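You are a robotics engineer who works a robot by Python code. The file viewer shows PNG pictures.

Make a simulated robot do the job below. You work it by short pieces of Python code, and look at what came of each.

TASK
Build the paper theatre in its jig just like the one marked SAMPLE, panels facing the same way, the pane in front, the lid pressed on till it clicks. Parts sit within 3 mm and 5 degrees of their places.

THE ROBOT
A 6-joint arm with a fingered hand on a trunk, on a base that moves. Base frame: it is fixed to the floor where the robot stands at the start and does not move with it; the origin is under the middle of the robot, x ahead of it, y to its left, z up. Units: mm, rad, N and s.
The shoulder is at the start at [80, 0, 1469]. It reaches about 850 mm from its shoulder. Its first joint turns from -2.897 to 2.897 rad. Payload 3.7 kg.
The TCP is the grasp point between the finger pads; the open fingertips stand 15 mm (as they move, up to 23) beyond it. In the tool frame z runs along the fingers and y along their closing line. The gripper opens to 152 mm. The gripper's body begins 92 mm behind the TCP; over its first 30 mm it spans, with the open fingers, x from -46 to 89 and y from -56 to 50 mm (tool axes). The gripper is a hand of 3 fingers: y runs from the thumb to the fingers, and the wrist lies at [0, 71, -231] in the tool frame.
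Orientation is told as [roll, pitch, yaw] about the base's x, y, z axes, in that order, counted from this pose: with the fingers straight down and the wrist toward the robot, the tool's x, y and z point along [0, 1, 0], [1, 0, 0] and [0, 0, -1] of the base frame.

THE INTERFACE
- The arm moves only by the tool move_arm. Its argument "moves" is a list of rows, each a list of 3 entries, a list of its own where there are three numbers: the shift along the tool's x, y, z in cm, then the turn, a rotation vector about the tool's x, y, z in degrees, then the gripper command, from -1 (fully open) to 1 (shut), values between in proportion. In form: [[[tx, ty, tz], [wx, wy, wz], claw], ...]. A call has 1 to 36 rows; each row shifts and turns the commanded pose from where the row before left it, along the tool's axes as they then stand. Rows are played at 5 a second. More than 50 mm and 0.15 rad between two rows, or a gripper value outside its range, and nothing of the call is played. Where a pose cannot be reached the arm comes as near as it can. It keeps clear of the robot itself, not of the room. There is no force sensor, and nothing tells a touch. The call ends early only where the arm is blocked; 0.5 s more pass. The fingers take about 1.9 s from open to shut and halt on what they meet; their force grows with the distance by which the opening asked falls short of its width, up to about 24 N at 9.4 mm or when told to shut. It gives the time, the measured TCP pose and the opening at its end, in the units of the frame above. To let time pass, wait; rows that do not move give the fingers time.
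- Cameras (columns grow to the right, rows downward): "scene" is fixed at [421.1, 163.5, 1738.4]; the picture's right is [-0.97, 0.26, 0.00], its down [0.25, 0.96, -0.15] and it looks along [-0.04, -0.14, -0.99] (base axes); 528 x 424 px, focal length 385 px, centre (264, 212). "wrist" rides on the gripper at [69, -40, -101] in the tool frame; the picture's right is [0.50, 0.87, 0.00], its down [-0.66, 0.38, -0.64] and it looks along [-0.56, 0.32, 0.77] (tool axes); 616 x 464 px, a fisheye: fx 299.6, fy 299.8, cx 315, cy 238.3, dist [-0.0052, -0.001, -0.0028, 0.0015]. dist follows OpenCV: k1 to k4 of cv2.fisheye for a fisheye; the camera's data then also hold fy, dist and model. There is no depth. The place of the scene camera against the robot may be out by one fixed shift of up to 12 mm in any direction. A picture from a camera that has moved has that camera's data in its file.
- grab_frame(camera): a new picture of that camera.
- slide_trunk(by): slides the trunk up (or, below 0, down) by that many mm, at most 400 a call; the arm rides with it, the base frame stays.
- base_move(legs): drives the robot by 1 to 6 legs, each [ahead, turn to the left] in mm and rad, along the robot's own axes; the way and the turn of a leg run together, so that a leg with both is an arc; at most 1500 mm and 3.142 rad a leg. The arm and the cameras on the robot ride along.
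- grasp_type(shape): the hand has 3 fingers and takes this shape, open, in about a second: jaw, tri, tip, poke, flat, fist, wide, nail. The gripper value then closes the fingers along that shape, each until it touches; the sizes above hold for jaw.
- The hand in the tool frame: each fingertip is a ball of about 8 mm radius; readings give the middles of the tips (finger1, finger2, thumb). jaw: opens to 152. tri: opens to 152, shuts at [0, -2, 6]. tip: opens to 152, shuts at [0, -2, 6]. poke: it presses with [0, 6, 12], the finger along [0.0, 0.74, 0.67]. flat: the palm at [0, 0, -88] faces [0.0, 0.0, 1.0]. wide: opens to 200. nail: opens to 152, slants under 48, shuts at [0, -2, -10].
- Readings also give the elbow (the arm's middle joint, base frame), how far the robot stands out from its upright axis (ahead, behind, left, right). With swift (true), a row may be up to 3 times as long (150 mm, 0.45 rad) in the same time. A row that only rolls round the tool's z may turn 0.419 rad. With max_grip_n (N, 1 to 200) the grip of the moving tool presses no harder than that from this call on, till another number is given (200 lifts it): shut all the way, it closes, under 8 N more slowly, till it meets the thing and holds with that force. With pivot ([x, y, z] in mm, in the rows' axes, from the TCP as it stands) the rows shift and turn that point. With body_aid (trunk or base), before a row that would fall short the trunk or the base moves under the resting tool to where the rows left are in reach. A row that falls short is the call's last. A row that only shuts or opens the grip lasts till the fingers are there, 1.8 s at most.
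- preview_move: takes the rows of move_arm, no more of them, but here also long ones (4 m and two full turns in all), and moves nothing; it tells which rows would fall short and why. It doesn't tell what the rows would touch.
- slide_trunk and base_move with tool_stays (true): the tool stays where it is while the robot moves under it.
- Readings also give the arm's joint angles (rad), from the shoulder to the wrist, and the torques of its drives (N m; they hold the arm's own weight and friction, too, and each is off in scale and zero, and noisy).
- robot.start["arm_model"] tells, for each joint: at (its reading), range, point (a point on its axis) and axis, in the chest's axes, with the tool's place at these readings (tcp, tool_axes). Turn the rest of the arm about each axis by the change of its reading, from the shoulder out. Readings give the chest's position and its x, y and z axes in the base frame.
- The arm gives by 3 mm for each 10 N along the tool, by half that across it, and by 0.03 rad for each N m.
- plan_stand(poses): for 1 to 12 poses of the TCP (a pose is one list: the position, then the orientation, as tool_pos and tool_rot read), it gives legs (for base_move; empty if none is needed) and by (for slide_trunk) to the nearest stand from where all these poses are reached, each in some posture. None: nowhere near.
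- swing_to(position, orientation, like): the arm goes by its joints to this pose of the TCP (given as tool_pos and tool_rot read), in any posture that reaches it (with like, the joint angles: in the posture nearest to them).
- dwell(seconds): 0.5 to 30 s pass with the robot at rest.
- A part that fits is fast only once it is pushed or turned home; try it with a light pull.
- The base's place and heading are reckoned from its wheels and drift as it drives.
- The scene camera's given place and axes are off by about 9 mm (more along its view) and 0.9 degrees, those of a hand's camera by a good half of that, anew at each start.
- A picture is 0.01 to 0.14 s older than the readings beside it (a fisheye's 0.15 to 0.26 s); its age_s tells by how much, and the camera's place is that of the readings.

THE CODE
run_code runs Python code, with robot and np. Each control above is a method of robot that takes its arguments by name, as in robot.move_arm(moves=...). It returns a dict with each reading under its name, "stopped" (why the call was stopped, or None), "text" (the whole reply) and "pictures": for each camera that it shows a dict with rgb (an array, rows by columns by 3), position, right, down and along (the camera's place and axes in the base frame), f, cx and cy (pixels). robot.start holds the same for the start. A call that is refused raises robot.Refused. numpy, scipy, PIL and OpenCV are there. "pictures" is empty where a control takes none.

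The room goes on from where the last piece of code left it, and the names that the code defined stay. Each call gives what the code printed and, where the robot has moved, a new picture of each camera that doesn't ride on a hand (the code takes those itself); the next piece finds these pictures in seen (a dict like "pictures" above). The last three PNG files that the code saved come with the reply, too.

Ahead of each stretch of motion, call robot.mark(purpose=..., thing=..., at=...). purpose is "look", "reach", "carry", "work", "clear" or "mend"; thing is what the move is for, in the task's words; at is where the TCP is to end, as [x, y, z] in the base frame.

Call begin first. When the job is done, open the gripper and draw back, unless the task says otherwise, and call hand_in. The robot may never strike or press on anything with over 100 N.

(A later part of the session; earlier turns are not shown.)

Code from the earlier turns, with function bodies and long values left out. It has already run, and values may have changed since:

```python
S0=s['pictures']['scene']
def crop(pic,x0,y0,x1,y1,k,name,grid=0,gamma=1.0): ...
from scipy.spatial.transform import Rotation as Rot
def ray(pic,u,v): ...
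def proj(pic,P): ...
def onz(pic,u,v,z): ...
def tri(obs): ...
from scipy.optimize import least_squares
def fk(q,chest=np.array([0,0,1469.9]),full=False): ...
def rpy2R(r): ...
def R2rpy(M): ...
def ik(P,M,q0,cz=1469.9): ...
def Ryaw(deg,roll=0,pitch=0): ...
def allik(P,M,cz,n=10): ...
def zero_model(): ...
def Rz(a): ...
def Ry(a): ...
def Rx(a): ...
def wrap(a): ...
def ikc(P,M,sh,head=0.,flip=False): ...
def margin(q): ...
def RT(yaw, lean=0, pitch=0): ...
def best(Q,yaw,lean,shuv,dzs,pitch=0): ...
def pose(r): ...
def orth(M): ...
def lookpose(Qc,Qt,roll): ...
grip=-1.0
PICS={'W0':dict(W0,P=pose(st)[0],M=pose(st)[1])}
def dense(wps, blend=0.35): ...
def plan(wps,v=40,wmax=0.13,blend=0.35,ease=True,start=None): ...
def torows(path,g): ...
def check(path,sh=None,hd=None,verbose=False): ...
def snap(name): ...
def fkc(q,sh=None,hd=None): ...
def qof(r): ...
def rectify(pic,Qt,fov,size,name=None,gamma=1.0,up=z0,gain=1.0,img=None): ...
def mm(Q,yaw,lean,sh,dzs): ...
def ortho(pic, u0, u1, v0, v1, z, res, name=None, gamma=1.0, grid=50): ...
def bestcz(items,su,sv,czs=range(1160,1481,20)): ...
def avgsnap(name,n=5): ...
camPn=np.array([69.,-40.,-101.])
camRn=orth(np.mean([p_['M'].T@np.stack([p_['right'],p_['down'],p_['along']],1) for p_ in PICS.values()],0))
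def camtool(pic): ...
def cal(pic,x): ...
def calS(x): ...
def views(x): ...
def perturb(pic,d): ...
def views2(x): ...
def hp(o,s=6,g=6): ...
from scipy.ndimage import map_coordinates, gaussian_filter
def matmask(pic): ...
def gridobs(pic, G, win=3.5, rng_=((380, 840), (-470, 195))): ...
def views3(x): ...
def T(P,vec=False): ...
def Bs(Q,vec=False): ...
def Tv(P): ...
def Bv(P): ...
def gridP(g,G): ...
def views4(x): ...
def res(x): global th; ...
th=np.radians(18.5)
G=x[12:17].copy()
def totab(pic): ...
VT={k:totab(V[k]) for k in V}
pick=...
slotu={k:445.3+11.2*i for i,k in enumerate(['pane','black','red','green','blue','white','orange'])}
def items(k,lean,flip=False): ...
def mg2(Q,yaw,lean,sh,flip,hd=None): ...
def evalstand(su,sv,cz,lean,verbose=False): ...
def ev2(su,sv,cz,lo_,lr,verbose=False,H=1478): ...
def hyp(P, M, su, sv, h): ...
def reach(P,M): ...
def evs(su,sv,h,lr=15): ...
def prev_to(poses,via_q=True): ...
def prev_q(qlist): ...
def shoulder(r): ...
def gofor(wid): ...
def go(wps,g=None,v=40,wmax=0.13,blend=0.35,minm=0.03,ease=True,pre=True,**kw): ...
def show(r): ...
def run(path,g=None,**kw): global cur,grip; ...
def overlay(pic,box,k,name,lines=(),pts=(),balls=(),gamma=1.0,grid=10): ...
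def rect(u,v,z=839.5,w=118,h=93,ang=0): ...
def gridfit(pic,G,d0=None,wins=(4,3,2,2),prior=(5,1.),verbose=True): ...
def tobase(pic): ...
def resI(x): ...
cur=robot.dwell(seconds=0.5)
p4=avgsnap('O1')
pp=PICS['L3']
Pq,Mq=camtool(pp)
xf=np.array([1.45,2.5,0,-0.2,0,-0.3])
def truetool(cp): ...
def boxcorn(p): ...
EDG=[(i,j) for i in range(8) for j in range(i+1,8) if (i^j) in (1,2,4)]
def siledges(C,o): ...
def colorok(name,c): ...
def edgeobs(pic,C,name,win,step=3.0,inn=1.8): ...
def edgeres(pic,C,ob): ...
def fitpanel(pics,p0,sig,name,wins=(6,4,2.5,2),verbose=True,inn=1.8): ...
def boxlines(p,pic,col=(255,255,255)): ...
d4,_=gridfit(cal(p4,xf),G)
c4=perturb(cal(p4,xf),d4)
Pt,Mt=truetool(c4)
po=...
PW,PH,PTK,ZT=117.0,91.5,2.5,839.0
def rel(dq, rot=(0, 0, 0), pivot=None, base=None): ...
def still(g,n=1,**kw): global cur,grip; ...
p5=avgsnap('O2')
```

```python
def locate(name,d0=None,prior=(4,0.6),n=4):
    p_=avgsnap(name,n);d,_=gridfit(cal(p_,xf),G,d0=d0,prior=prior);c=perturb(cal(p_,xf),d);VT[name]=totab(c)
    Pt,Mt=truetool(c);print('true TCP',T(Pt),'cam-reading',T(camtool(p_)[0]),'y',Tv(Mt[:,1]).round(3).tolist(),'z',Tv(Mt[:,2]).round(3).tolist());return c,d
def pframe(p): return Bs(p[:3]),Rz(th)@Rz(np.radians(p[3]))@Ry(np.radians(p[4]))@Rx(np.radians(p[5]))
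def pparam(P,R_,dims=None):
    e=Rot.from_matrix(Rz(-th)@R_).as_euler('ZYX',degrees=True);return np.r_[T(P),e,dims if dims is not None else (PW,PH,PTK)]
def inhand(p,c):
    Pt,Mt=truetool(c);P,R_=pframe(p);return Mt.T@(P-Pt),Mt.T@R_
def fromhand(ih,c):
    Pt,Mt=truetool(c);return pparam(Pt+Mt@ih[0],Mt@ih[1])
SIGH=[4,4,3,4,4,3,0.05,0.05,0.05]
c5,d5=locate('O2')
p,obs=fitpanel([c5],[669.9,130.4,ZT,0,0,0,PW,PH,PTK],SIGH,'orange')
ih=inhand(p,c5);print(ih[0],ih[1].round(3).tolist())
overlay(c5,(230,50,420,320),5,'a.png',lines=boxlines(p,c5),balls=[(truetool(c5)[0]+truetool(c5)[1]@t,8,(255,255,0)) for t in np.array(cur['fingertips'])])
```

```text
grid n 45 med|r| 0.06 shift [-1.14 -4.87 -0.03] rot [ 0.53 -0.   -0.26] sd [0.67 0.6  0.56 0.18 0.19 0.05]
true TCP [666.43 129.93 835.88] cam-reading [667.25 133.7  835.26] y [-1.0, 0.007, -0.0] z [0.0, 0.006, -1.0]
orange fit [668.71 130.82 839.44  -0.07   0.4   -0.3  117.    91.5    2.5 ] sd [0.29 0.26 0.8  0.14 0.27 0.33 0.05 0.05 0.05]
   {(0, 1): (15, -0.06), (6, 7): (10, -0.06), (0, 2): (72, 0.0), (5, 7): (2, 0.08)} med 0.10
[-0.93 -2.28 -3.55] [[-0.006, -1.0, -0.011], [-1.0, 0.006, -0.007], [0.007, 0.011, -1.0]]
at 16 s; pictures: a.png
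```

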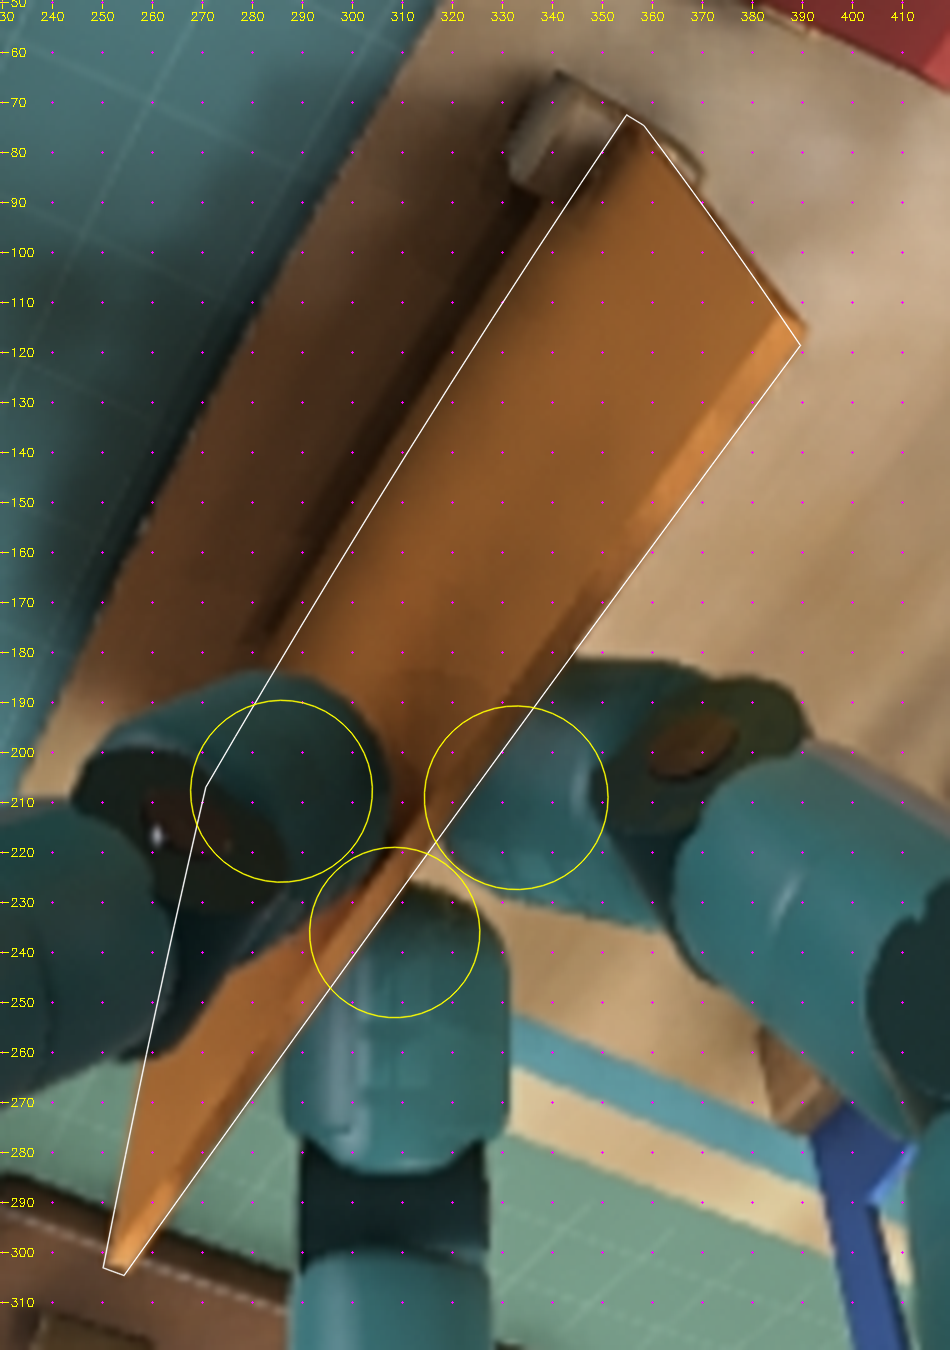

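```python
def spinpath(Qa,Qb,yaw0,yaw1,Qm,tilt=30,n=48,l0=0,l1=0,half=125):
    sh=T(shoulder(cur)[0]);out=[]
    for s_ in np.linspace(0,1,n+1):
        Q=(1-s_)**2*np.array(Qa)+2*s_*(1-s_)*np.array(Qm)+s_**2*np.array(Qb)
        yaw=yaw0+(yaw1-yaw0)*s_;az=np.arctan2(Q[1]-sh[1],Q[0]-sh[0]);dy=abs(np.degrees(wrap(np.radians(yaw)-az)))
        ta=tilt*0.5*(1+np.cos(np.pi*min(1,dy/half)))*min(1,s_/0.15,(1-s_)/0.15)
        M=Rz(th+az)@Ry(-np.radians(ta))@Rz(-th-az)@RT(yaw,l0+(l1-l0)*s_)
        out.append((Bs(Q),M))
    return out
def sweep(path,ih=None):
    pts=[]
    for P,M in path:
        L=[[25,13,14],[-25,13,14],[0,-30,14]]
        if ih is not None: L=[ih[0]+ih[1]@[0,a*PW/2,-b*PH] for a in(-1,1) for b in(0,1)]
        pts.append(T(P+np.array(L)@M.T))
    return np.array(pts)
def plan2(poses,v=45,wmax=0.22,slow0=0,slow1=0):
    D=[pose(cur)]+poses
    c=np.array([max(np.linalg.norm(D[i+1][0]-D[i][0])/v,Rot.from_matrix(D[i][1].T@D[i+1][1]).magnitude()/wmax)+1e-9 for i in range(len(D)-1)])
    S=np.r_[0,np.cumsum(c)];L=S[-1];n=int(np.ceil(L+1.3));w_=np.ones(n);w_[0]=0.35;w_[1]=0.7;w_[-1]=0.35;w_[-2]=0.75
    out=[D[0]]
    for x in np.cumsum(w_)/w_.sum()*L:
        i=min(np.searchsorted(S,x,side='right')-1,len(D)-2);t=min(1,(x-S[i])/(S[i+1]-S[i]));A,B=D[i],D[i+1]
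        out.append((A[0]+(B[0]-A[0])*t,A[1]@Rot.from_rotvec(Rot.from_matrix(A[1].T@B[1]).as_rotvec()*t).as_matrix()))
    return out
Q0=T(pose(cur)[0])
sp=spinpath([Q0[0]-3,Q0[1],955],[slotu['orange']-2.5,-361+3,945],180,-180,[640,-130,1015])
path=plan2([rel([0,0,45]),rel([0,0,95])]+sp,wmax=0.22)
check(path,verbose=True)
sw=sweep(path,ih);print(sw[:,:,2].min(1).round(0));print(sw[:,:,0].max(1).round(0));print(sw[:,:,1].min(1).round(0))
print(robot.preview_move(moves=torows(path,1))['text'])
```

```text
[668. 136. 835.] [ 0.32  0.06  1.4  -0.26 -0.8  -2.74] 0.26
[668. 136. 851.] [ 0.32  0.05  1.48 -0.24 -0.86 -2.77] 0.24
[668. 136. 883.] [ 0.32  0.04  1.61 -0.22 -0.98 -2.8 ] 0.2
[668. 136. 929.] [ 0.32  0.04  1.78 -0.2  -1.15 -2.84] 0.16
[664. 128. 957.] [ 0.33  0.04  1.89 -0.24 -1.27 -2.78] 0.22
[662. 109. 961.] [ 0.34  0.05  1.9  -0.37 -1.35 -2.59] 0.41
[660.  91. 964.] [ 0.36  0.06  1.9  -0.48 -1.44 -2.42] 0.57
[657.  72. 968.] [ 0.38  0.07  1.89 -0.57 -1.54 -2.26] 0.47
[654.  53. 971.] [ 0.41  0.1   1.87 -0.64 -1.64 -2.12] 0.37
[651.  35. 973.] [ 0.45  0.12  1.86 -0.69 -1.74 -1.98] 0.27
[648.  17. 976.] [ 0.49  0.13  1.85 -0.74 -1.83 -1.84] 0.18
[644.  -1. 978.] [ 0.54  0.14  1.84 -0.76 -1.91 -1.69] 0.1
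[641. -19. 979.] [ 0.59  0.14  1.85 -0.76 -1.99 -1.54] 0.02
[637. -36. 981.] [ 0.65  0.13  1.86 -0.75 -2.05 -1.38] -0.04
[632. -54. 981.] [ 0.71  0.13  1.88 -0.71 -2.11 -1.21] -0.1
[628. -71. 982.] [ 0.78  0.12  1.9  -0.65 -2.15 -1.03] -0.14
[623. -88. 983.] [ 0.85  0.1   1.92 -0.56 -2.18 -0.85] -0.17
[ 618. -106.  983.] [ 0.92  0.09  1.94 -0.46 -2.2  -0.67] -0.19
[ 613. -123.  982.] [ 1.01  0.09  1.95 -0.35 -2.21 -0.48] -0.2
[ 607. -141.  982.] [ 1.09  0.08  1.95 -0.22 -2.21 -0.3 ] -0.2
[ 601. -159.  981.] [ 1.18  0.09  1.94 -0.09 -2.21 -0.12] -0.2
[ 595. -176.  980.] [ 1.27  0.1   1.92  0.05 -2.2   0.06] -0.19
[ 588. -194.  978.] [ 1.36  0.12  1.89  0.18 -2.19  0.24] -0.18
[ 581. -211.  976.] [ 1.43  0.15  1.84  0.3  -2.17  0.42] -0.16
[ 574. -228.  974.] [ 1.51  0.18  1.78  0.42 -2.14  0.6 ] -0.13
[ 567. -245.  971.] [ 1.57  0.22  1.72  0.52 -2.1   0.78] -0.1
[ 560. -261.  969.] [ 1.63  0.26  1.65  0.6  -2.05  0.96] -0.05
[ 552. -277.  966.] [ 1.68  0.3   1.58  0.66 -1.99  1.13] 0.02
[ 545. -293.  962.] [ 1.72  0.34  1.5   0.7  -1.92  1.29] 0.09
[ 537. -308.  959.] [ 1.75  0.38  1.41  0.72 -1.84  1.46] 0.17
[ 529. -324.  955.] [ 1.79  0.41  1.35  0.71 -1.74  1.61] 0.27
[ 520. -340.  950.] [ 1.82  0.42  1.32  0.7  -1.62  1.76] 0.38
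[ 513. -352.  947.] [ 1.83  0.42  1.32  0.67 -1.53  1.87] 0.48
[ 510. -358.  945.] [ 1.84  0.41  1.31  0.66 -1.48  1.93] 0.53
rows 33 min margin -0.20 max joint step 0.19 end q [ 1.84  0.41  1.31  0.66 -1.48  1.93]
[746. 762. 794. 840. 868. 872. 876. 879. 882. 885. 886. 886. 885. 884. 884. 884. 885. 888. 892. 896. 901. 900. 893. 886. 879. 874. 869. 867. 865. 865. 864.
 861. 858. 856.]
[670. 670. 670. 670. 671. 682. 692. 699. 705. 707. 709. 709. 706. 701. 694. 684. 672. 658. 650. 658. 663. 666. 666. 662. 655. 645. 633. 618. 600. 580. 558.
 536. 520. 513.]
[  77.   77.   77.   77.   70.   53.   39.   28.   19.   12.    6.   -8.  -39.  -70. -100. -128. -154. -178. -199. -218. -234. -247. -256. -262. -266. -267.
 -293. -317. -340. -359. -378. -397. -411. -417.]
would fall short: row 13, 14, 15, 16, 17, 18, 19, 20, 21, 22, 23, 24, 25, 26, 27, 28, 29, 30, 31, 32, 33 (row 13: joint 5 at its end (1 is at the shoulder); short by 8.0 mm and 0.105 rad; another posture of the arm reaches the last pose; with body_aid the robot looks for a place from which the rows are in reach)
fingertips at the last pose, as now bent (base frame): [[595.0, -192.0, 938.0], [589.0, -174.0, 937.0], [607.0, -177.0, 937.0]]
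at 16 s; pictures: scene
```

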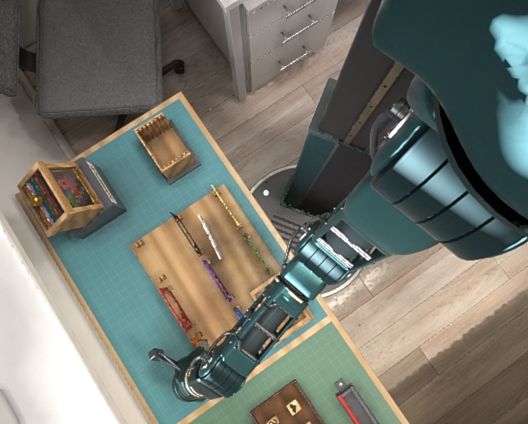

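```python
from scipy.ndimage import gaussian_filter1d, maximum_filter1d
def spinpath(Qa,Qb,yaw0,yaw1,Qm,n=48,l0=0,l1=0,lim=-1.88,sm=4):
    shb,hd=shoulder(cur);sh=T(shb);ss=np.linspace(0,1,n+1);need=[]
    def ps(s_,ta):
        Q=(1-s_)**2*np.array(Qa)+2*s_*(1-s_)*np.array(Qm)+s_**2*np.array(Qb)
        yaw=yaw0+(yaw1-yaw0)*s_;az=np.arctan2(Q[1]-sh[1],Q[0]-sh[0])
        return Bs(Q),Rz(th+az)@Ry(-np.radians(ta))@Rz(-th-az)@RT(yaw,l0+(l1-l0)*s_)
    for s_ in ss:
        for ta in range(0,71,1):
            q=ikc(*ps(s_,ta),shb,hd)
            if q is not None and q[4]>lim: break
        need.append(ta)
    t_=gaussian_filter1d(maximum_filter1d(np.array(need,float),sm+1),sm*0.75)
    t_-=t_[0]*(1-ss)**6+t_[-1]*ss**6
    print('max tilt',t_.max().round(0))
    return [ps(s_,ta) for s_,ta in zip(ss,t_)]
sp=spinpath([Q0[0]-3,Q0[1],950],[slotu['orange']-2.5,-361+3,942],180,-180,[665,-150,990])
path=plan2([rel([0,0,45]),rel([0,0,95])]+sp,wmax=0.23)
check(path,verbose=True)
sw=sweep(path,ih);print(sw[:,:,2].min(1).round(0));print(sw[:,:,0].max(1).round(0));print(sw[:,:,1].min(1).round(0))
print(robot.preview_move(moves=torows(path,1))['text'])
```

```text
max tilt 43.0
[668. 136. 835.] [ 0.32  0.06  1.4  -0.26 -0.8  -2.74] 0.26
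[668. 136. 851.] [ 0.32  0.05  1.48 -0.24 -0.86 -2.77] 0.24
[668. 136. 883.] [ 0.32  0.04  1.61 -0.22 -0.98 -2.8 ] 0.2
[668. 136. 928.] [ 0.32  0.04  1.78 -0.2  -1.15 -2.84] 0.16
[664. 125. 952.] [ 0.33  0.04  1.87 -0.26 -1.26 -2.75] 0.25
[664. 104. 954.] [ 0.35  0.05  1.87 -0.39 -1.33 -2.56] 0.45
[663.  83. 957.] [ 0.37  0.06  1.86 -0.49 -1.42 -2.38] 0.59
[662.  63. 959.] [ 0.4   0.08  1.85 -0.58 -1.51 -2.21] 0.5
[660.  42. 961.] [ 0.44  0.09  1.84 -0.65 -1.6  -2.04] 0.41
[658.  23. 963.] [ 0.47  0.08  1.85 -0.71 -1.66 -1.87] 0.34
[656.   4. 964.] [ 0.51  0.06  1.87 -0.75 -1.72 -1.69] 0.29
[653. -14. 965.] [ 0.55  0.03  1.89 -0.76 -1.75 -1.49] 0.26
[650. -31. 966.] [ 0.59  0.    1.92 -0.75 -1.78 -1.29] 0.23
[647. -49. 967.] [ 0.64 -0.03  1.94 -0.72 -1.79 -1.09] 0.21
[643. -68. 968.] [ 0.7  -0.05  1.96 -0.67 -1.81 -0.9 ] 0.2
[639. -86. 968.] [ 0.77 -0.06  1.97 -0.59 -1.82 -0.72] 0.18
[ 634. -105.  968.] [ 0.86 -0.07  1.98 -0.49 -1.84 -0.56] 0.17
[ 628. -124.  968.] [ 0.95 -0.07  1.98 -0.38 -1.85 -0.41] 0.16
[ 622. -143.  968.] [ 1.05 -0.06  1.98 -0.26 -1.87 -0.27] 0.14
[ 615. -162.  967.] [ 1.15 -0.04  1.97 -0.13 -1.88 -0.13] 0.13
[ 608. -181.  966.] [ 1.25 -0.03  1.95  0.01 -1.88  0.01] 0.13
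[ 601. -199.  965.] [ 1.34 -0.01  1.93  0.14 -1.87  0.15] 0.13
[ 593. -217.  964.] [ 1.43  0.01  1.89  0.27 -1.86  0.3 ] 0.14
[ 585. -235.  962.] [ 1.51  0.04  1.85  0.39 -1.85  0.45] 0.16
[ 576. -252.  960.] [ 1.59  0.08  1.8   0.5  -1.83  0.61] 0.17
[ 568. -268.  958.] [ 1.65  0.12  1.74  0.59 -1.82  0.79] 0.19
[ 559. -283.  956.] [ 1.69  0.18  1.67  0.65 -1.8   0.98] 0.2
[ 551. -298.  954.] [ 1.73  0.24  1.59  0.7  -1.78  1.18] 0.23
[ 542. -312.  951.] [ 1.76  0.3   1.5   0.72 -1.74  1.37] 0.27
[ 532. -326.  949.] [ 1.79  0.36  1.41  0.72 -1.68  1.55] 0.33
[ 522. -341.  946.] [ 1.81  0.4   1.34  0.7  -1.59  1.73] 0.41
[ 514. -353.  943.] [ 1.83  0.41  1.31  0.67 -1.51  1.86] 0.49
[ 510. -358.  942.] [ 1.84  0.41  1.3   0.66 -1.47  1.92] 0.53
rows 32 min margin 0.13 max joint step 0.20 end q [ 1.84  0.41  1.3   0.66 -1.47  1.92]
[746. 762. 794. 840. 863. 866. 868. 871. 872. 871. 868. 865. 864. 863. 865. 869. 874. 880. 887. 894. 900. 891. 881. 872. 864. 857. 853. 851. 852. 854. 855.
 854. 853.]
[670. 670. 670. 670. 674. 687. 698. 707. 715. 723. 729. 732. 733. 729. 720. 708. 693. 679. 685. 689. 690. 689. 684. 676. 664. 650. 632. 612. 590. 566. 541.
 521. 513.]
[  77.   77.   77.   77.   67.   48.   33.   21.   12.    3.   -4.  -27.  -59.  -91. -123. -153. -181. -206. -229. -247. -263. -275. -284. -290. -293. -311.
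 -335. -355. -372. -387. -401. -412. -417.]
every row is in reach
fingertips at the last pose, as now bent (base frame): [[594.0, -192.0, 935.0], [589.0, -174.0, 934.0], [607.0, -177.0, 934.0]]
at 16 s; pictures: scene
```

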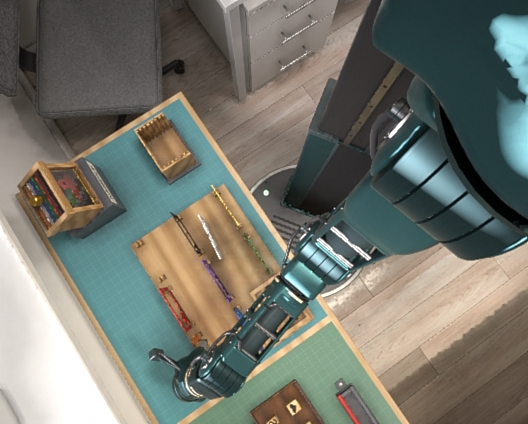

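```python
def clear(path,ih=None,skip=0,gone=()):
    boxes={'sample':([650,-440,700],[830,-285,975]),'sign':([685,310,700],[900,700,1000]),'jig':([433,-427,700],[523,-294,840])}
    for k in list(pick)+['purple']:
        u,v=pick.get(k,(553.5,-6))
        if k not in gone: boxes[k]=([u-(9 if k=='white' else 2),v-59,700],[u+(9 if k=='white' else 2),v+59,840])
    out={}
    D=[]
    for A,B in zip(path[skip:-1],path[skip+1:]):
        for t in (0,0.5,1): D.append((A[0]+(B[0]-A[0])*t,A[1]@Rot.from_rotvec(Rot.from_matrix(A[1].T@B[1]).as_rotvec()*t).as_matrix()))
    L=[[x_,y_,14] for x_,y_ in((22,13),(-22,13),(0,-28))]+[[60,35,-40],[-60,35,-40],[0,-70,-40],[89,-56,-85],[89,-56,-125],[46,50,-92],[-46,50,-92],[-46,-56,-92]]
    if ih is not None: L+=[ih[0]+ih[1]@[0,a*PW/2,-b*PH] for a in np.linspace(-1,1,9) for b in(0,0.5,1)]
    pts=np.concatenate([T(P+np.array(L)@M.T) for P,M in D])
    for k,(a,b) in boxes.items():
        d=np.linalg.norm(np.maximum(0,np.maximum(np.array(a)-pts,pts-np.array(b))),axis=1).min()
        if d<60: out[k]=round(float(d))
    print('clearances',out);return out
GONE=['orange']
sp=spinpath([Q0[0]-5,Q0[1],955],[slotu['orange']-2.5,-361+3,942],180,-180,[615,-140,1010])
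path=plan2([rel([0,0,45]),rel([0,0,95])]+sp,wmax=0.23)
m,j=check(path);cl=clear(path,ih,0,GONE)
tx=robot.preview_move(moves=torows(path,1))['text'];print(tx[:60])
if m>0.08 and tx.startswith('every') and min(cl.values())>=10 and len(path)<=37:
    robot.mark(purpose='carry',thing='the orange backdrop panel to the back slot of the jig',at=Bs([slotu['orange']-2.5,-361,846]).tolist())
    run(path,1,swift=True)
    p6=avgsnap('O3');crop(p6,0,0,616,464,2,'a.png')
```

```text
max tilt 45.0
rows 32 min margin 0.13 max joint step 0.21 end q [ 1.84  0.41  1.3   0.66 -1.47  1.92]
clearances {'sample': 4, 'jig': 13, 'red': 23, 'purple': 56}
every row is in reach
fingertips at the last pose, as now be
at 16 s; pictures: scene
```

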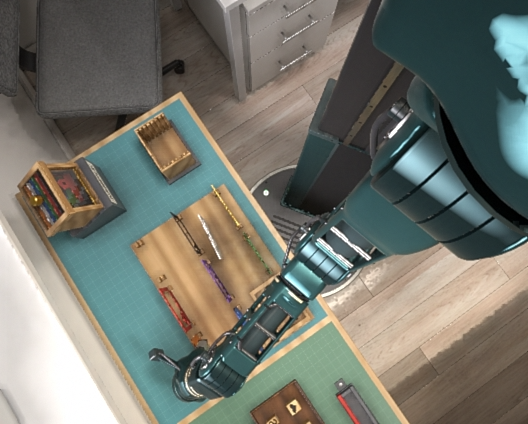

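```python
sp=spinpath([Q0[0]-5,Q0[1],955],[slotu['orange']-2.5,-361+3,942],180,-180,[585,0,1015])
path=plan2([rel([0,0,45]),rel([0,0,95])]+sp,wmax=0.23)
m,j=check(path);cl=clear(path,ih,0,GONE)
tx=robot.preview_move(moves=torows(path,1))['text'];print(tx[:60])
if m>0.08 and tx.startswith('every') and min(cl.values())>=10 and cl.get('sample',60)>30 and len(path)<=37:
    robot.mark(purpose='carry',thing='the orange backdrop panel to the back slot of the jig',at=Bs([slotu['orange']-2.5,-361,846]).tolist())
    run(path,1,swift=True)
    p6=avgsnap('O3');crop(p6,0,0,616,464,2,'a.png')
```

```text
max tilt 45.0
rows 32 min margin 0.14 max joint step 0.23 end q [ 1.84  0.41  1.3   0.66 -1.47  1.92]
clearances {'sample': 32, 'jig': 13, 'blue': 58, 'red': 23, 'black': 51, 'purple': 55}
every row is in reach
fingertips at the last pose, as now be
t 22.5 stopped None TCP [ 512.97 -360.29  939.6 ] y [-1.0, -0.001, -0.001] z [0.001, 0.008, -1.0] w 0.1 q [1.84, 0.431, 0.0, 1.262, 0.66, -1.461, 1.911] chest 1468.3
   err to aim [ 2.97 -2.29 -2.4 ] [ 0.46 -0.06  0.08] tips [[5.0, 4.5, 6.0], [-6.0, 3.4, 6.5], [0.0, -5.8, 6.0]]
at 23 s; pictures: scene, a.png
```

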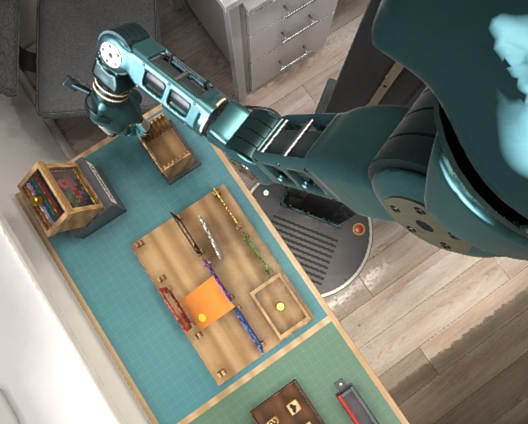

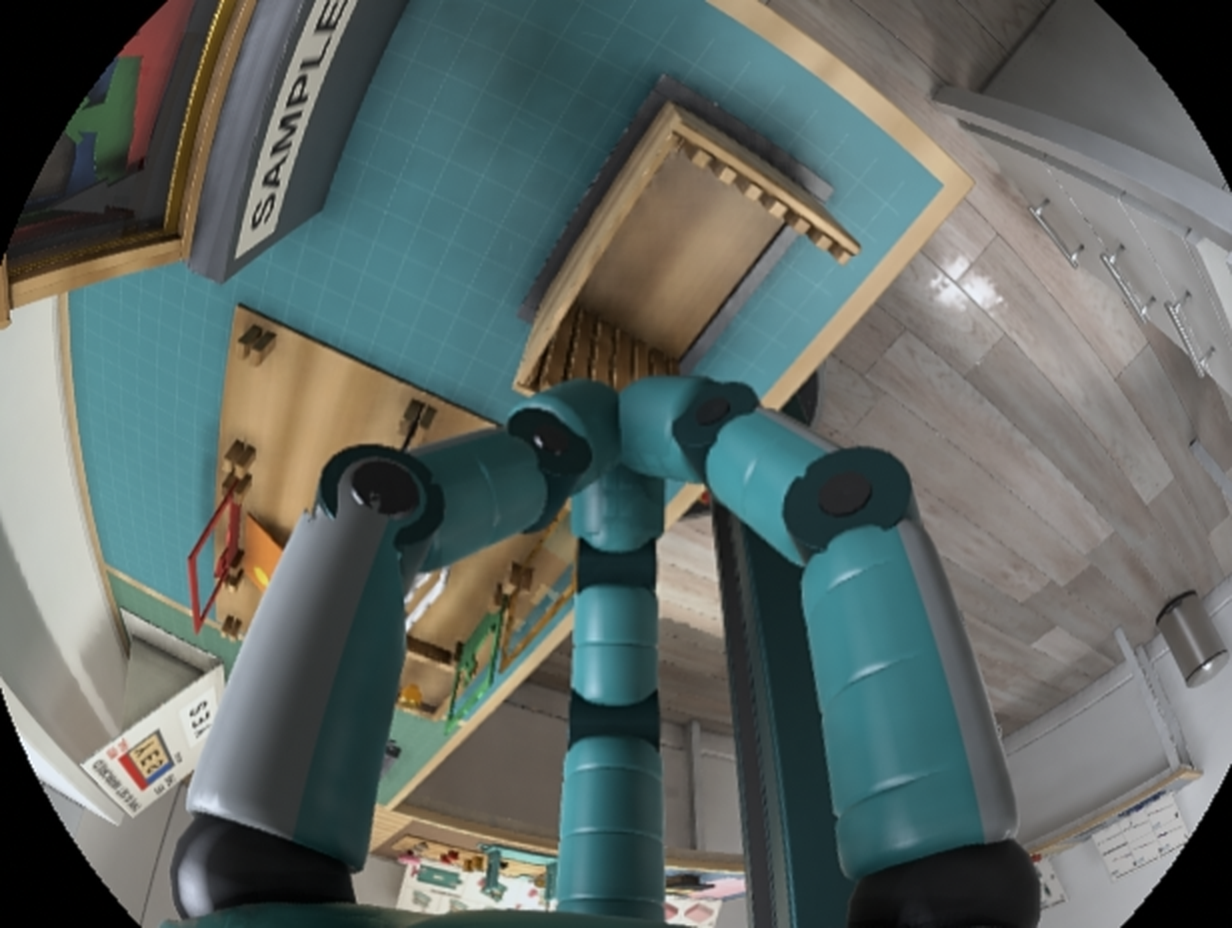

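```python
S1=robot.grab_frame(camera='scene')['pictures']['scene']
ims=[S1['rgb'].astype(float)]+[robot.grab_frame(camera='scene')['pictures']['scene']['rgb'].astype(float) for _ in range(5)]
S1['rgb']=np.mean(ims,0).round().astype(np.uint8)
crop(S1,145,245,275,375,10,'a.png',10)
crop(p6,80,220,180,330,10,'b.png',10,0.8)
crop(S0,145,245,275,375,10,'c.png',10)
```

```text
at 23 s; pictures: a.png, b.png, c.png
```

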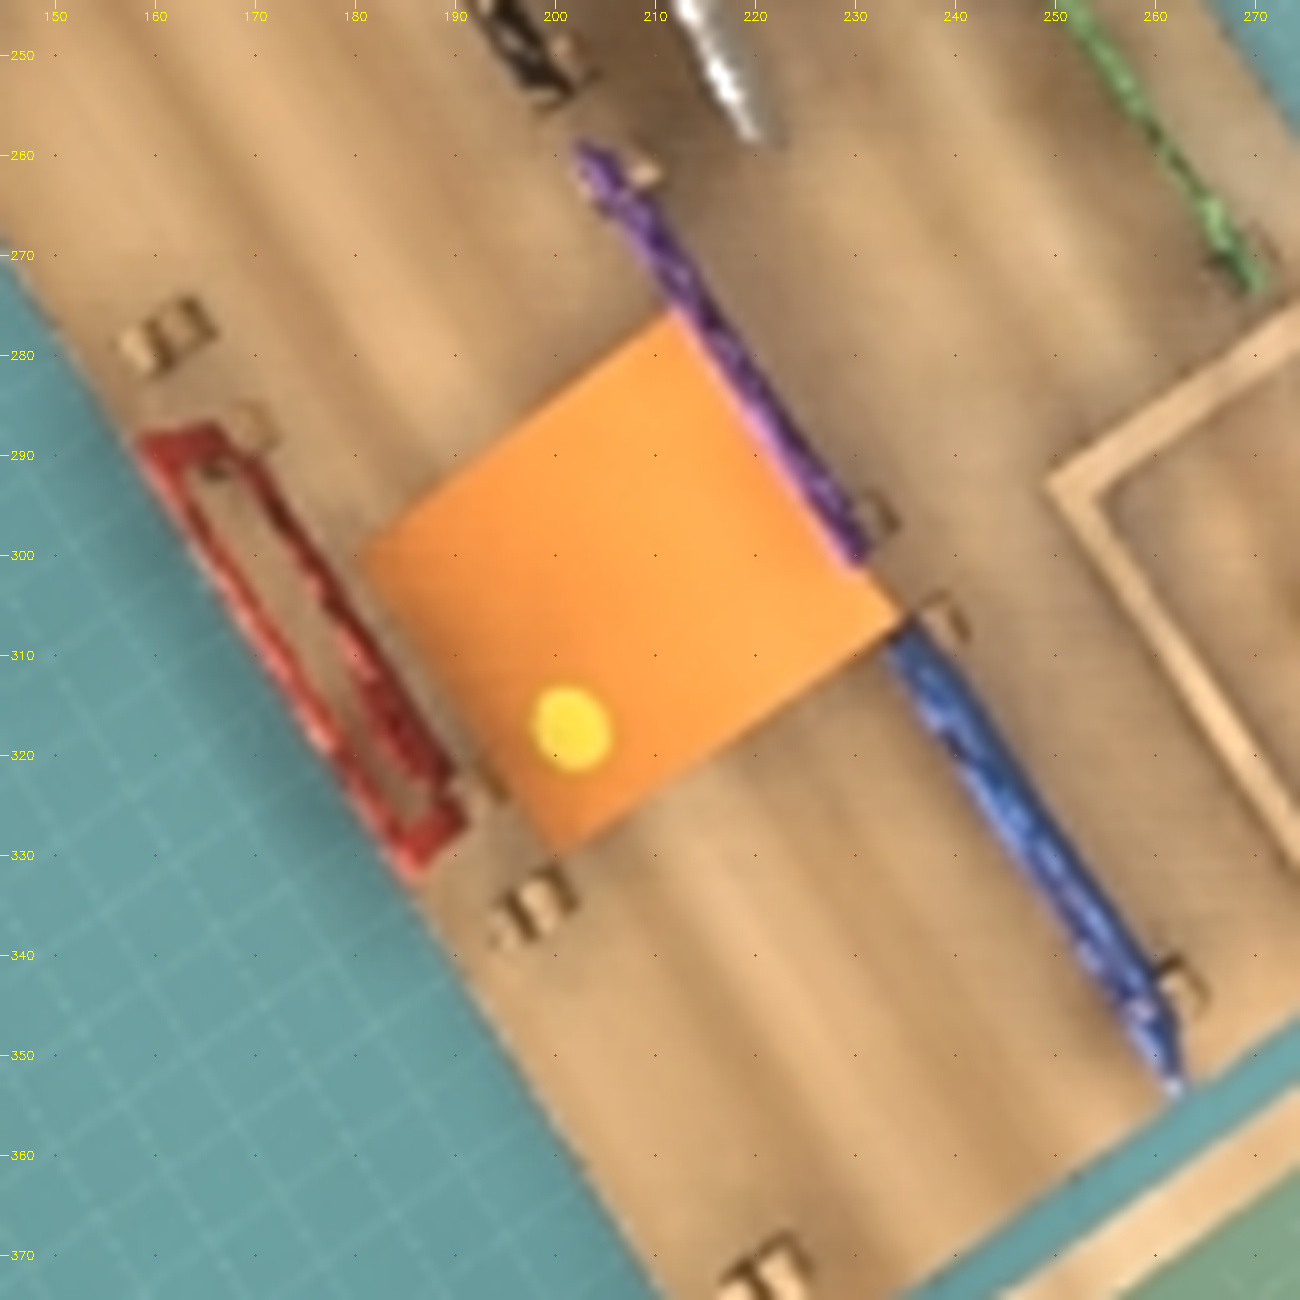

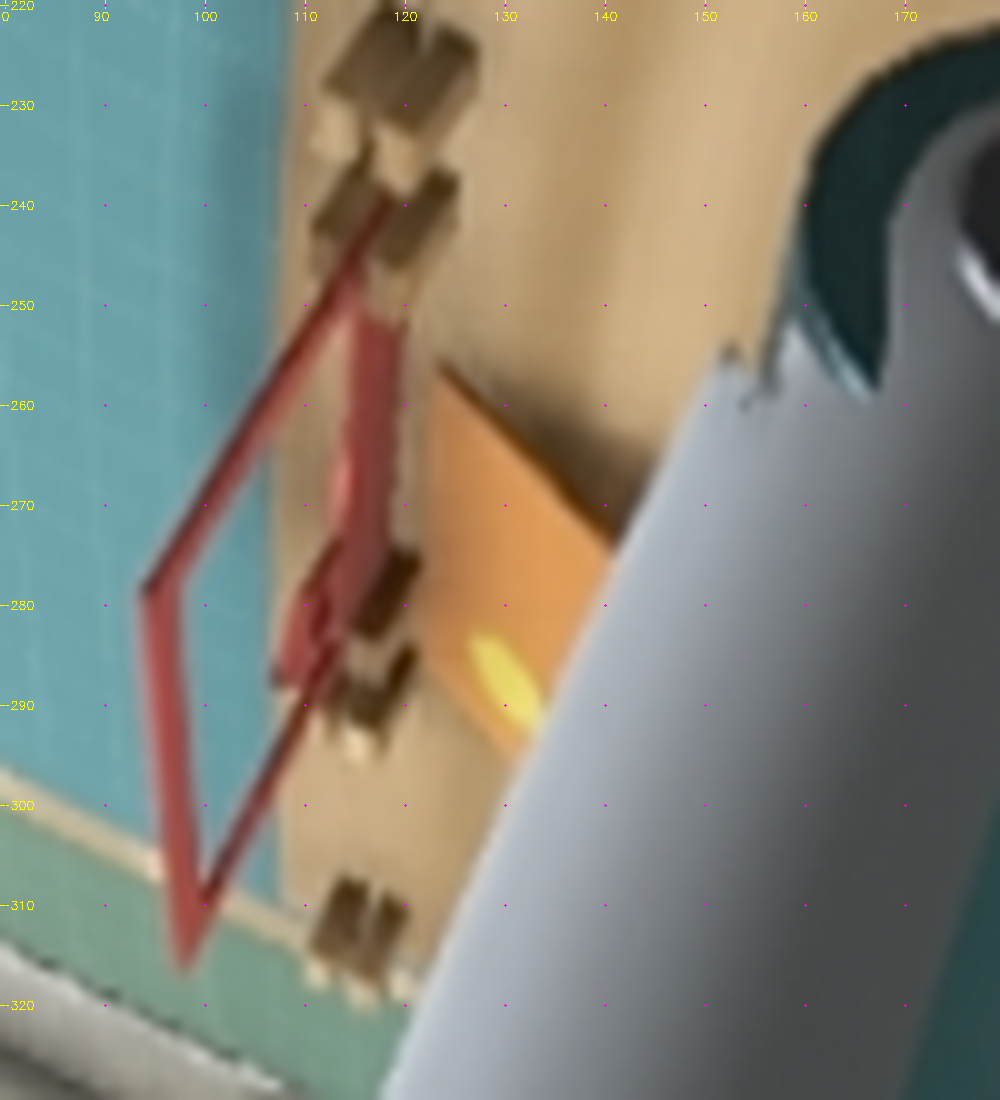

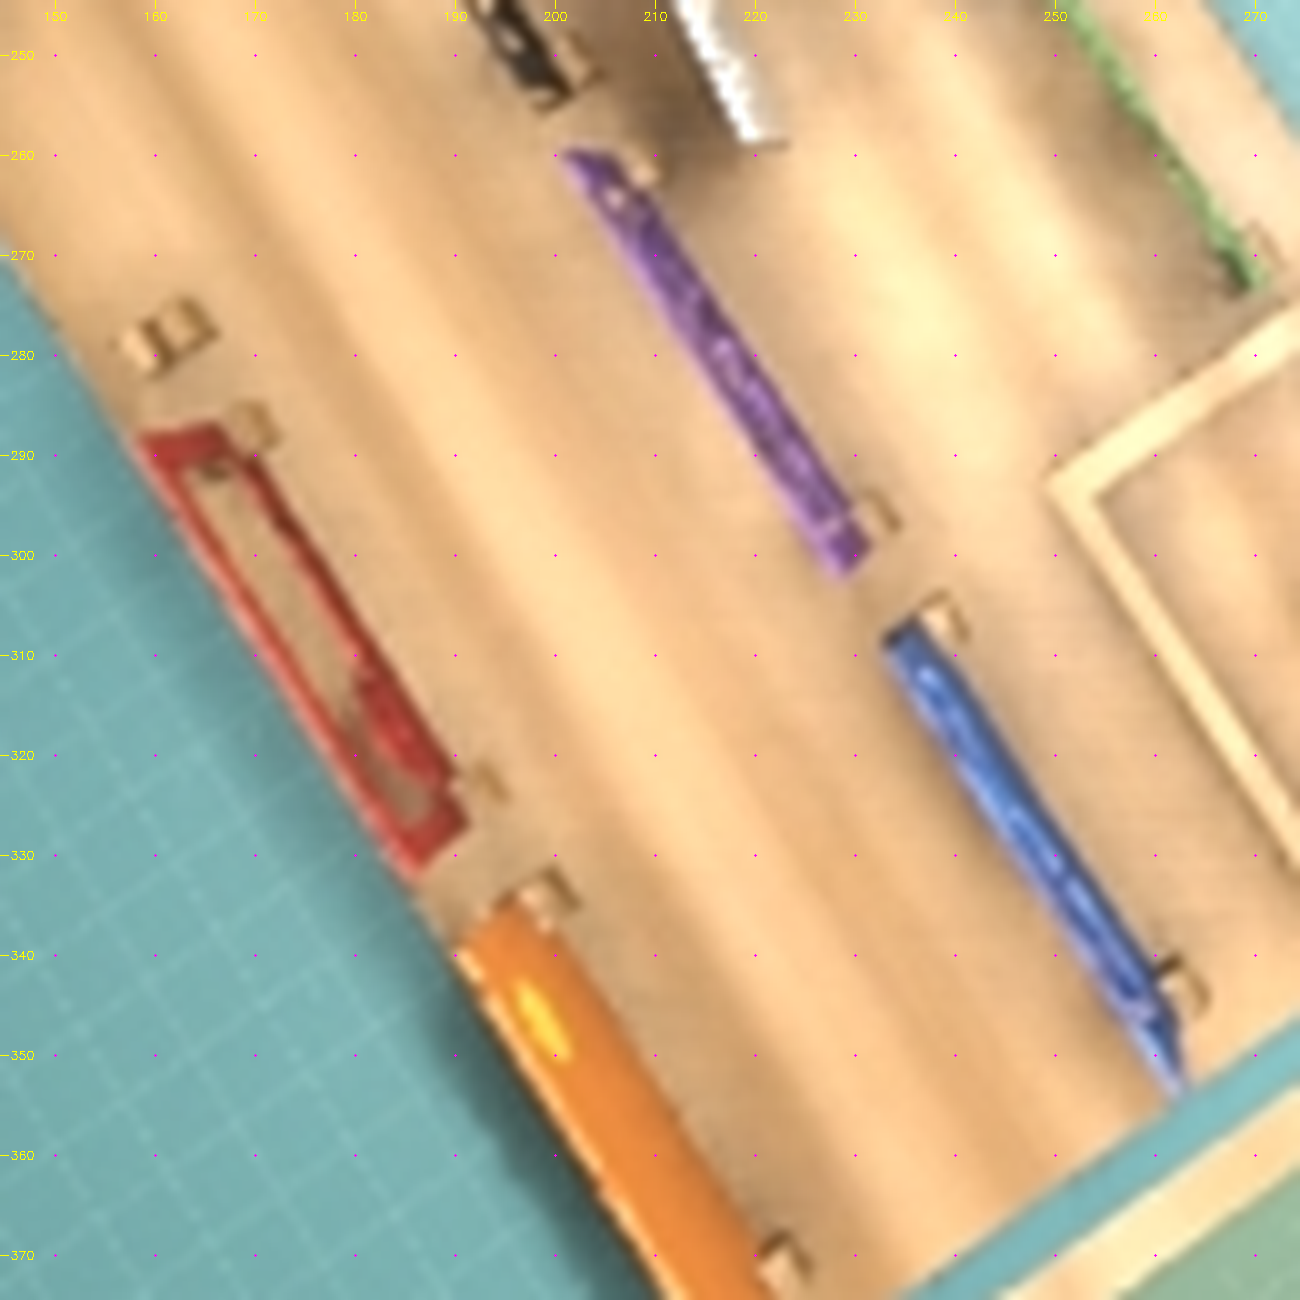

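```python
c6,d6=locate('O3',d0=np.r_[Bv([0,-3,0]),0,0,0],prior=(5,1))
ortho(c6,425.,530.,-435.,-285.,831.,0.11,'a.png',0.8,5)
crop(c6,320,30,445,150,10,'b.png',10,0.8)
```

```text
grid n 317 med|r| 0.09 shift [-5.82 -6.13  2.02] rot [ 0.53 -0.1   0.83] sd [0.37 0.17 0.16 0.03 0.07 0.01]
true TCP [ 505.98 -368.6   943.4 ] cam-reading [ 512.65 -362.85  940.78] y [-1.0, -0.018, -0.0] z [0.0, 0.018, -1.0]
at 23 s; pictures: a.png, b.png
```

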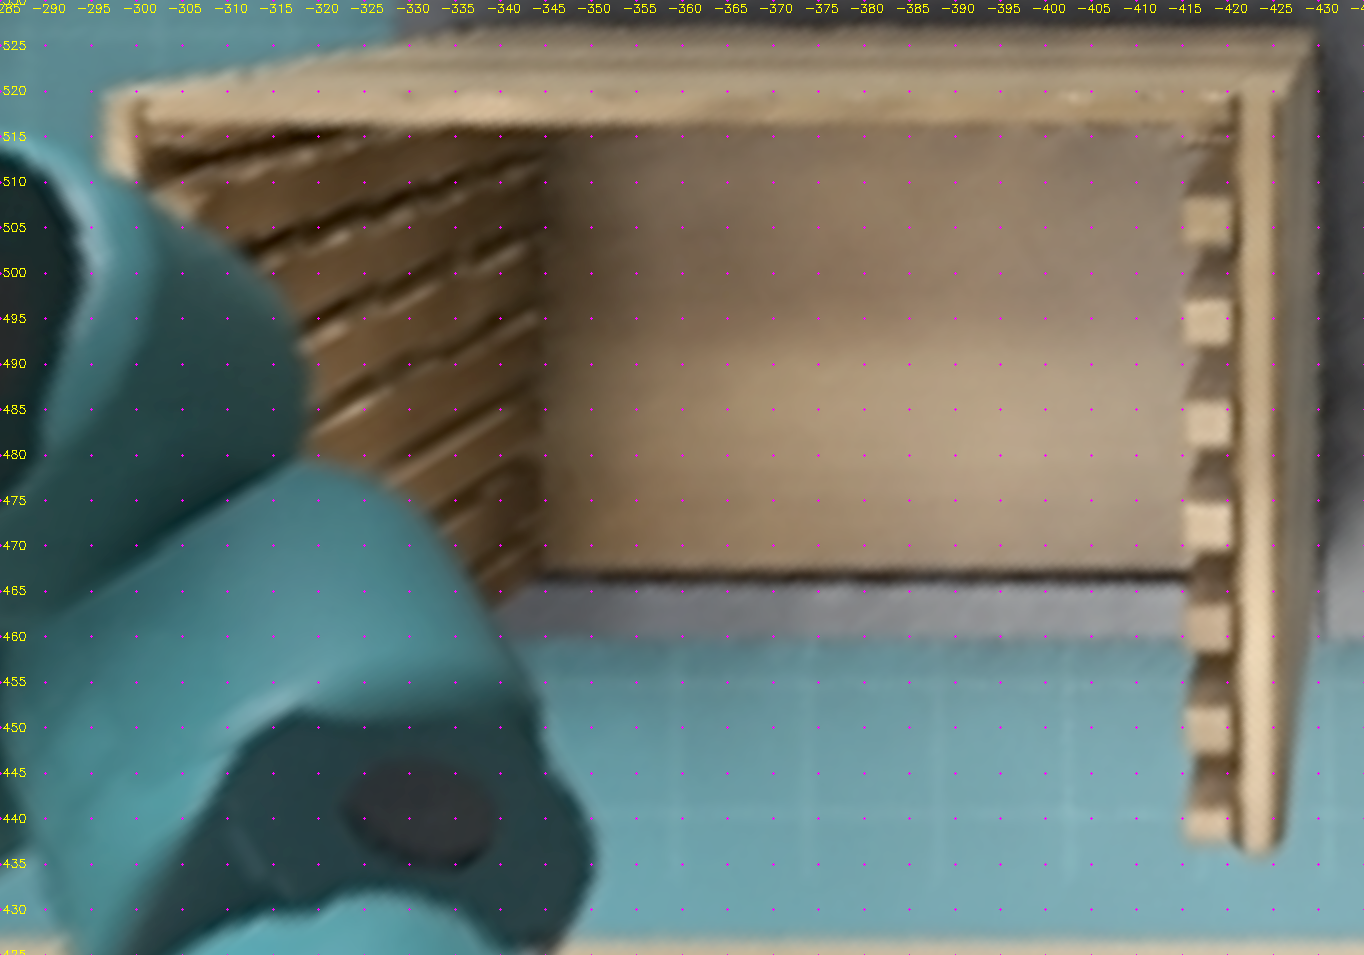

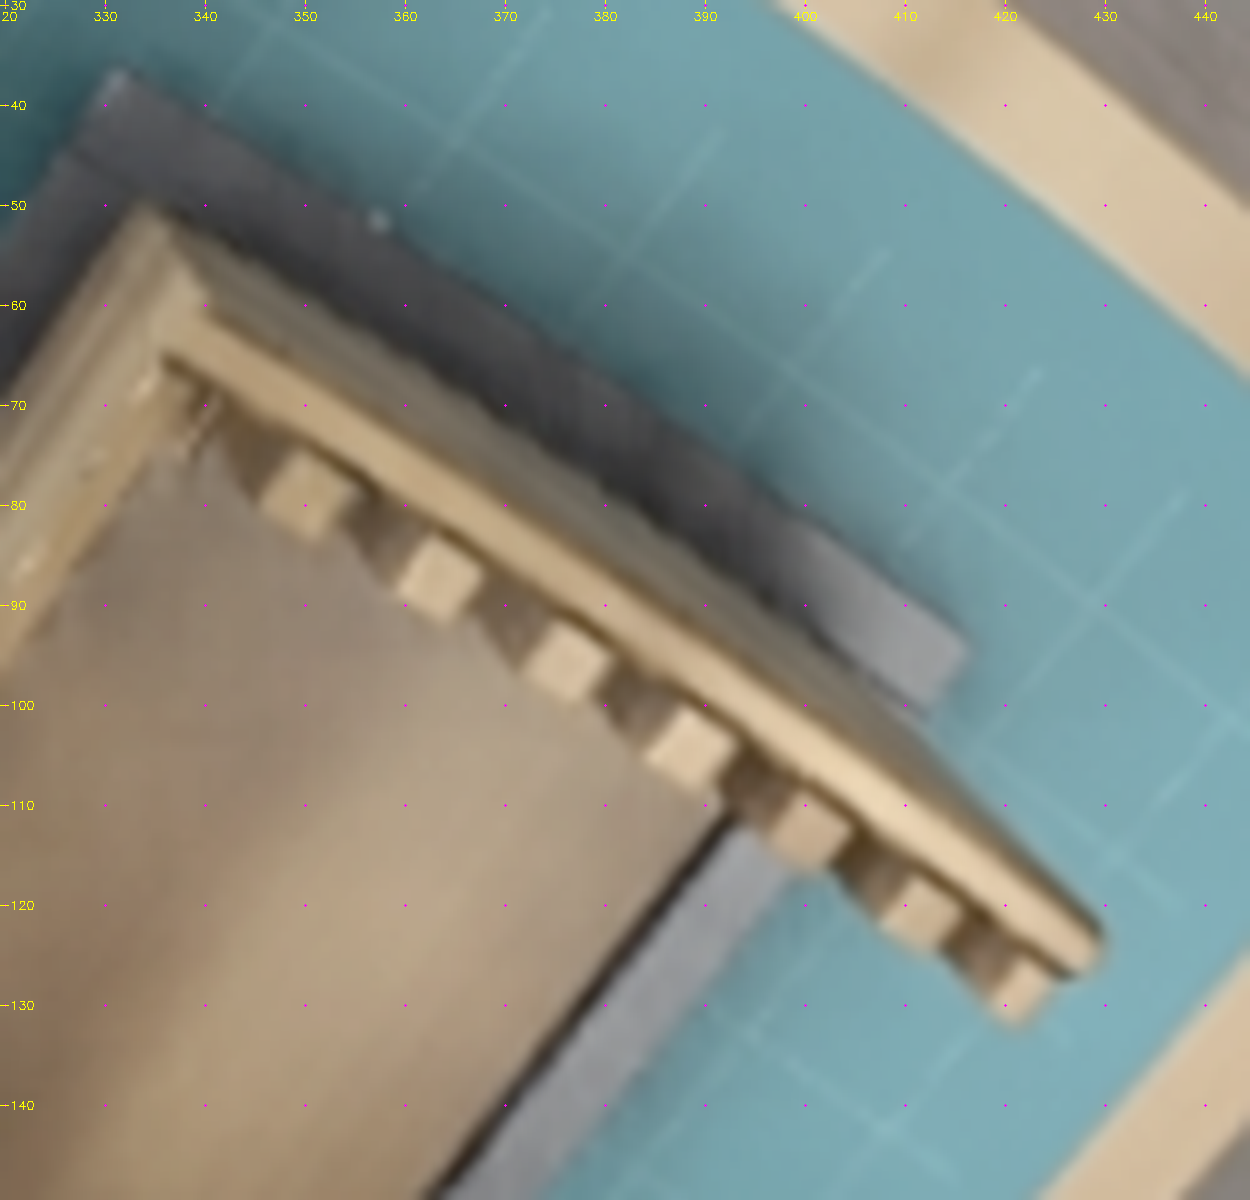

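```python
slotu={k:444.85+11.135*i for i,k in enumerate(['pane','black','red','green','blue','white','orange'])};JV=-361.1;JZ=832.5
pick.update(black=(553.3,-142.3),red=(669.6,-6.0),blue=(553.8,130.3),green=(436.9,-5.9),pane=(437.0,-142.1),white=(510.3,-100.8))
OFF=[(np.array([667.,133,835]),np.array([-0.8,-3.8,0.6]),np.array([0.4,0,-0.25])),(np.array([512.,-363,941]),np.array([-6.7,-5.8,2.6]),np.array([0.53,-0.1,0.83]))]
def offat(Q):
    w_=np.array([1/(np.linalg.norm(o[0]-Q)+15)**2 for o in OFF]);w_/=w_.sum()
    return sum(a*o[1] for a,o in zip(w_,OFF)),sum(a*o[2] for a,o in zip(w_,OFF))
def aim(Q,M):
    o,r=offat(np.array(Q,float));return Bs(np.array(Q)-o),Rot.from_rotvec(-np.radians(Bv(r))).as_matrix()@M
def pose(r): 
    return r['_P'] if '_P' in r else (np.array(r['tool_pos'],float),rpy2R(r['tool_rot']))
def locate(name,prior=(4,0.6),n=4,d0=None,keep=True):
    p_=avgsnap(name,n);Pc,Mc=camtool(p_);cur['_P']=(Pc,Mc);c0=cal(p_,xf)
    if d0 is None:
        o,r=offat(T(Pc));d0=np.r_[Bv(o)+np.cross(np.radians(Bv(r)),c0['position']-Pc),Bv(r)]
    c1=perturb(c0,d0);d,_=gridfit(c1,G,prior=prior);c=perturb(c1,d);VT[name]=totab(c)
    Pt,Mt=truetool(c);o=Tv(Pt-Pc);r=Tv(np.degrees(Rot.from_matrix(Mt@Mc.T).as_rotvec()))
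    if keep and len(_[0])>=25: OFF.append((T(Pc),o,r))
    print('true TCP',T(Pt),'off',o,r,'y',Tv(Mt[:,1]).round(3).tolist(),'z',Tv(Mt[:,2]).round(3).tolist());return c
cur['_P']=camtool(PICS['O3'])
u,v=pick['black']
robot.mark(purpose='reach',thing='the black panel',at=Bs([u-3.5,v,841]).tolist())
if go([aim([u-12,v-60,915],RT(180)),aim([u-4,v,872],RT(180))],gofor(32),v=35):
    cB=locate('B1');crop(cB,0,0,616,464,2,'a.png')
```

```text
rows 8 min margin 0.54 max joint step 0.13 end q [ 1.39 -0.1   1.72  0.52 -1.13  2.25]
t 24.6 stopped None TCP [ 551.67 -135.61  868.4 ] y [-1.0, 0.008, 0.001] z [-0.001, -0.015, -1.0] w 31.3 q [1.388, -0.112, 0.0, 1.714, 0.515, -1.115, 2.244] chest 1468.3
   err to aim [-2.08  1.65 -1.76] [-0.38  0.   -0.02] tips [[21.3, 12.1, 6.1], [-21.0, 11.9, 6.9], [0.0, -23.6, 5.6]]
grid n 247 med|r| 0.12 shift [-1.42 -3.61  0.65] rot [ 0.12  0.15 -0.64] sd [0.24 0.11 0.08 0.02 0.05 0.01]
true TCP [ 546.64 -144.99  870.84] off [-5.23 -7.96  2.7 ] [ 0.6   0.09 -0.25] y [-1.0, 0.01, 0.003] z [-0.003, -0.004, -1.0]
at 25 s; pictures: scene, a.png
```

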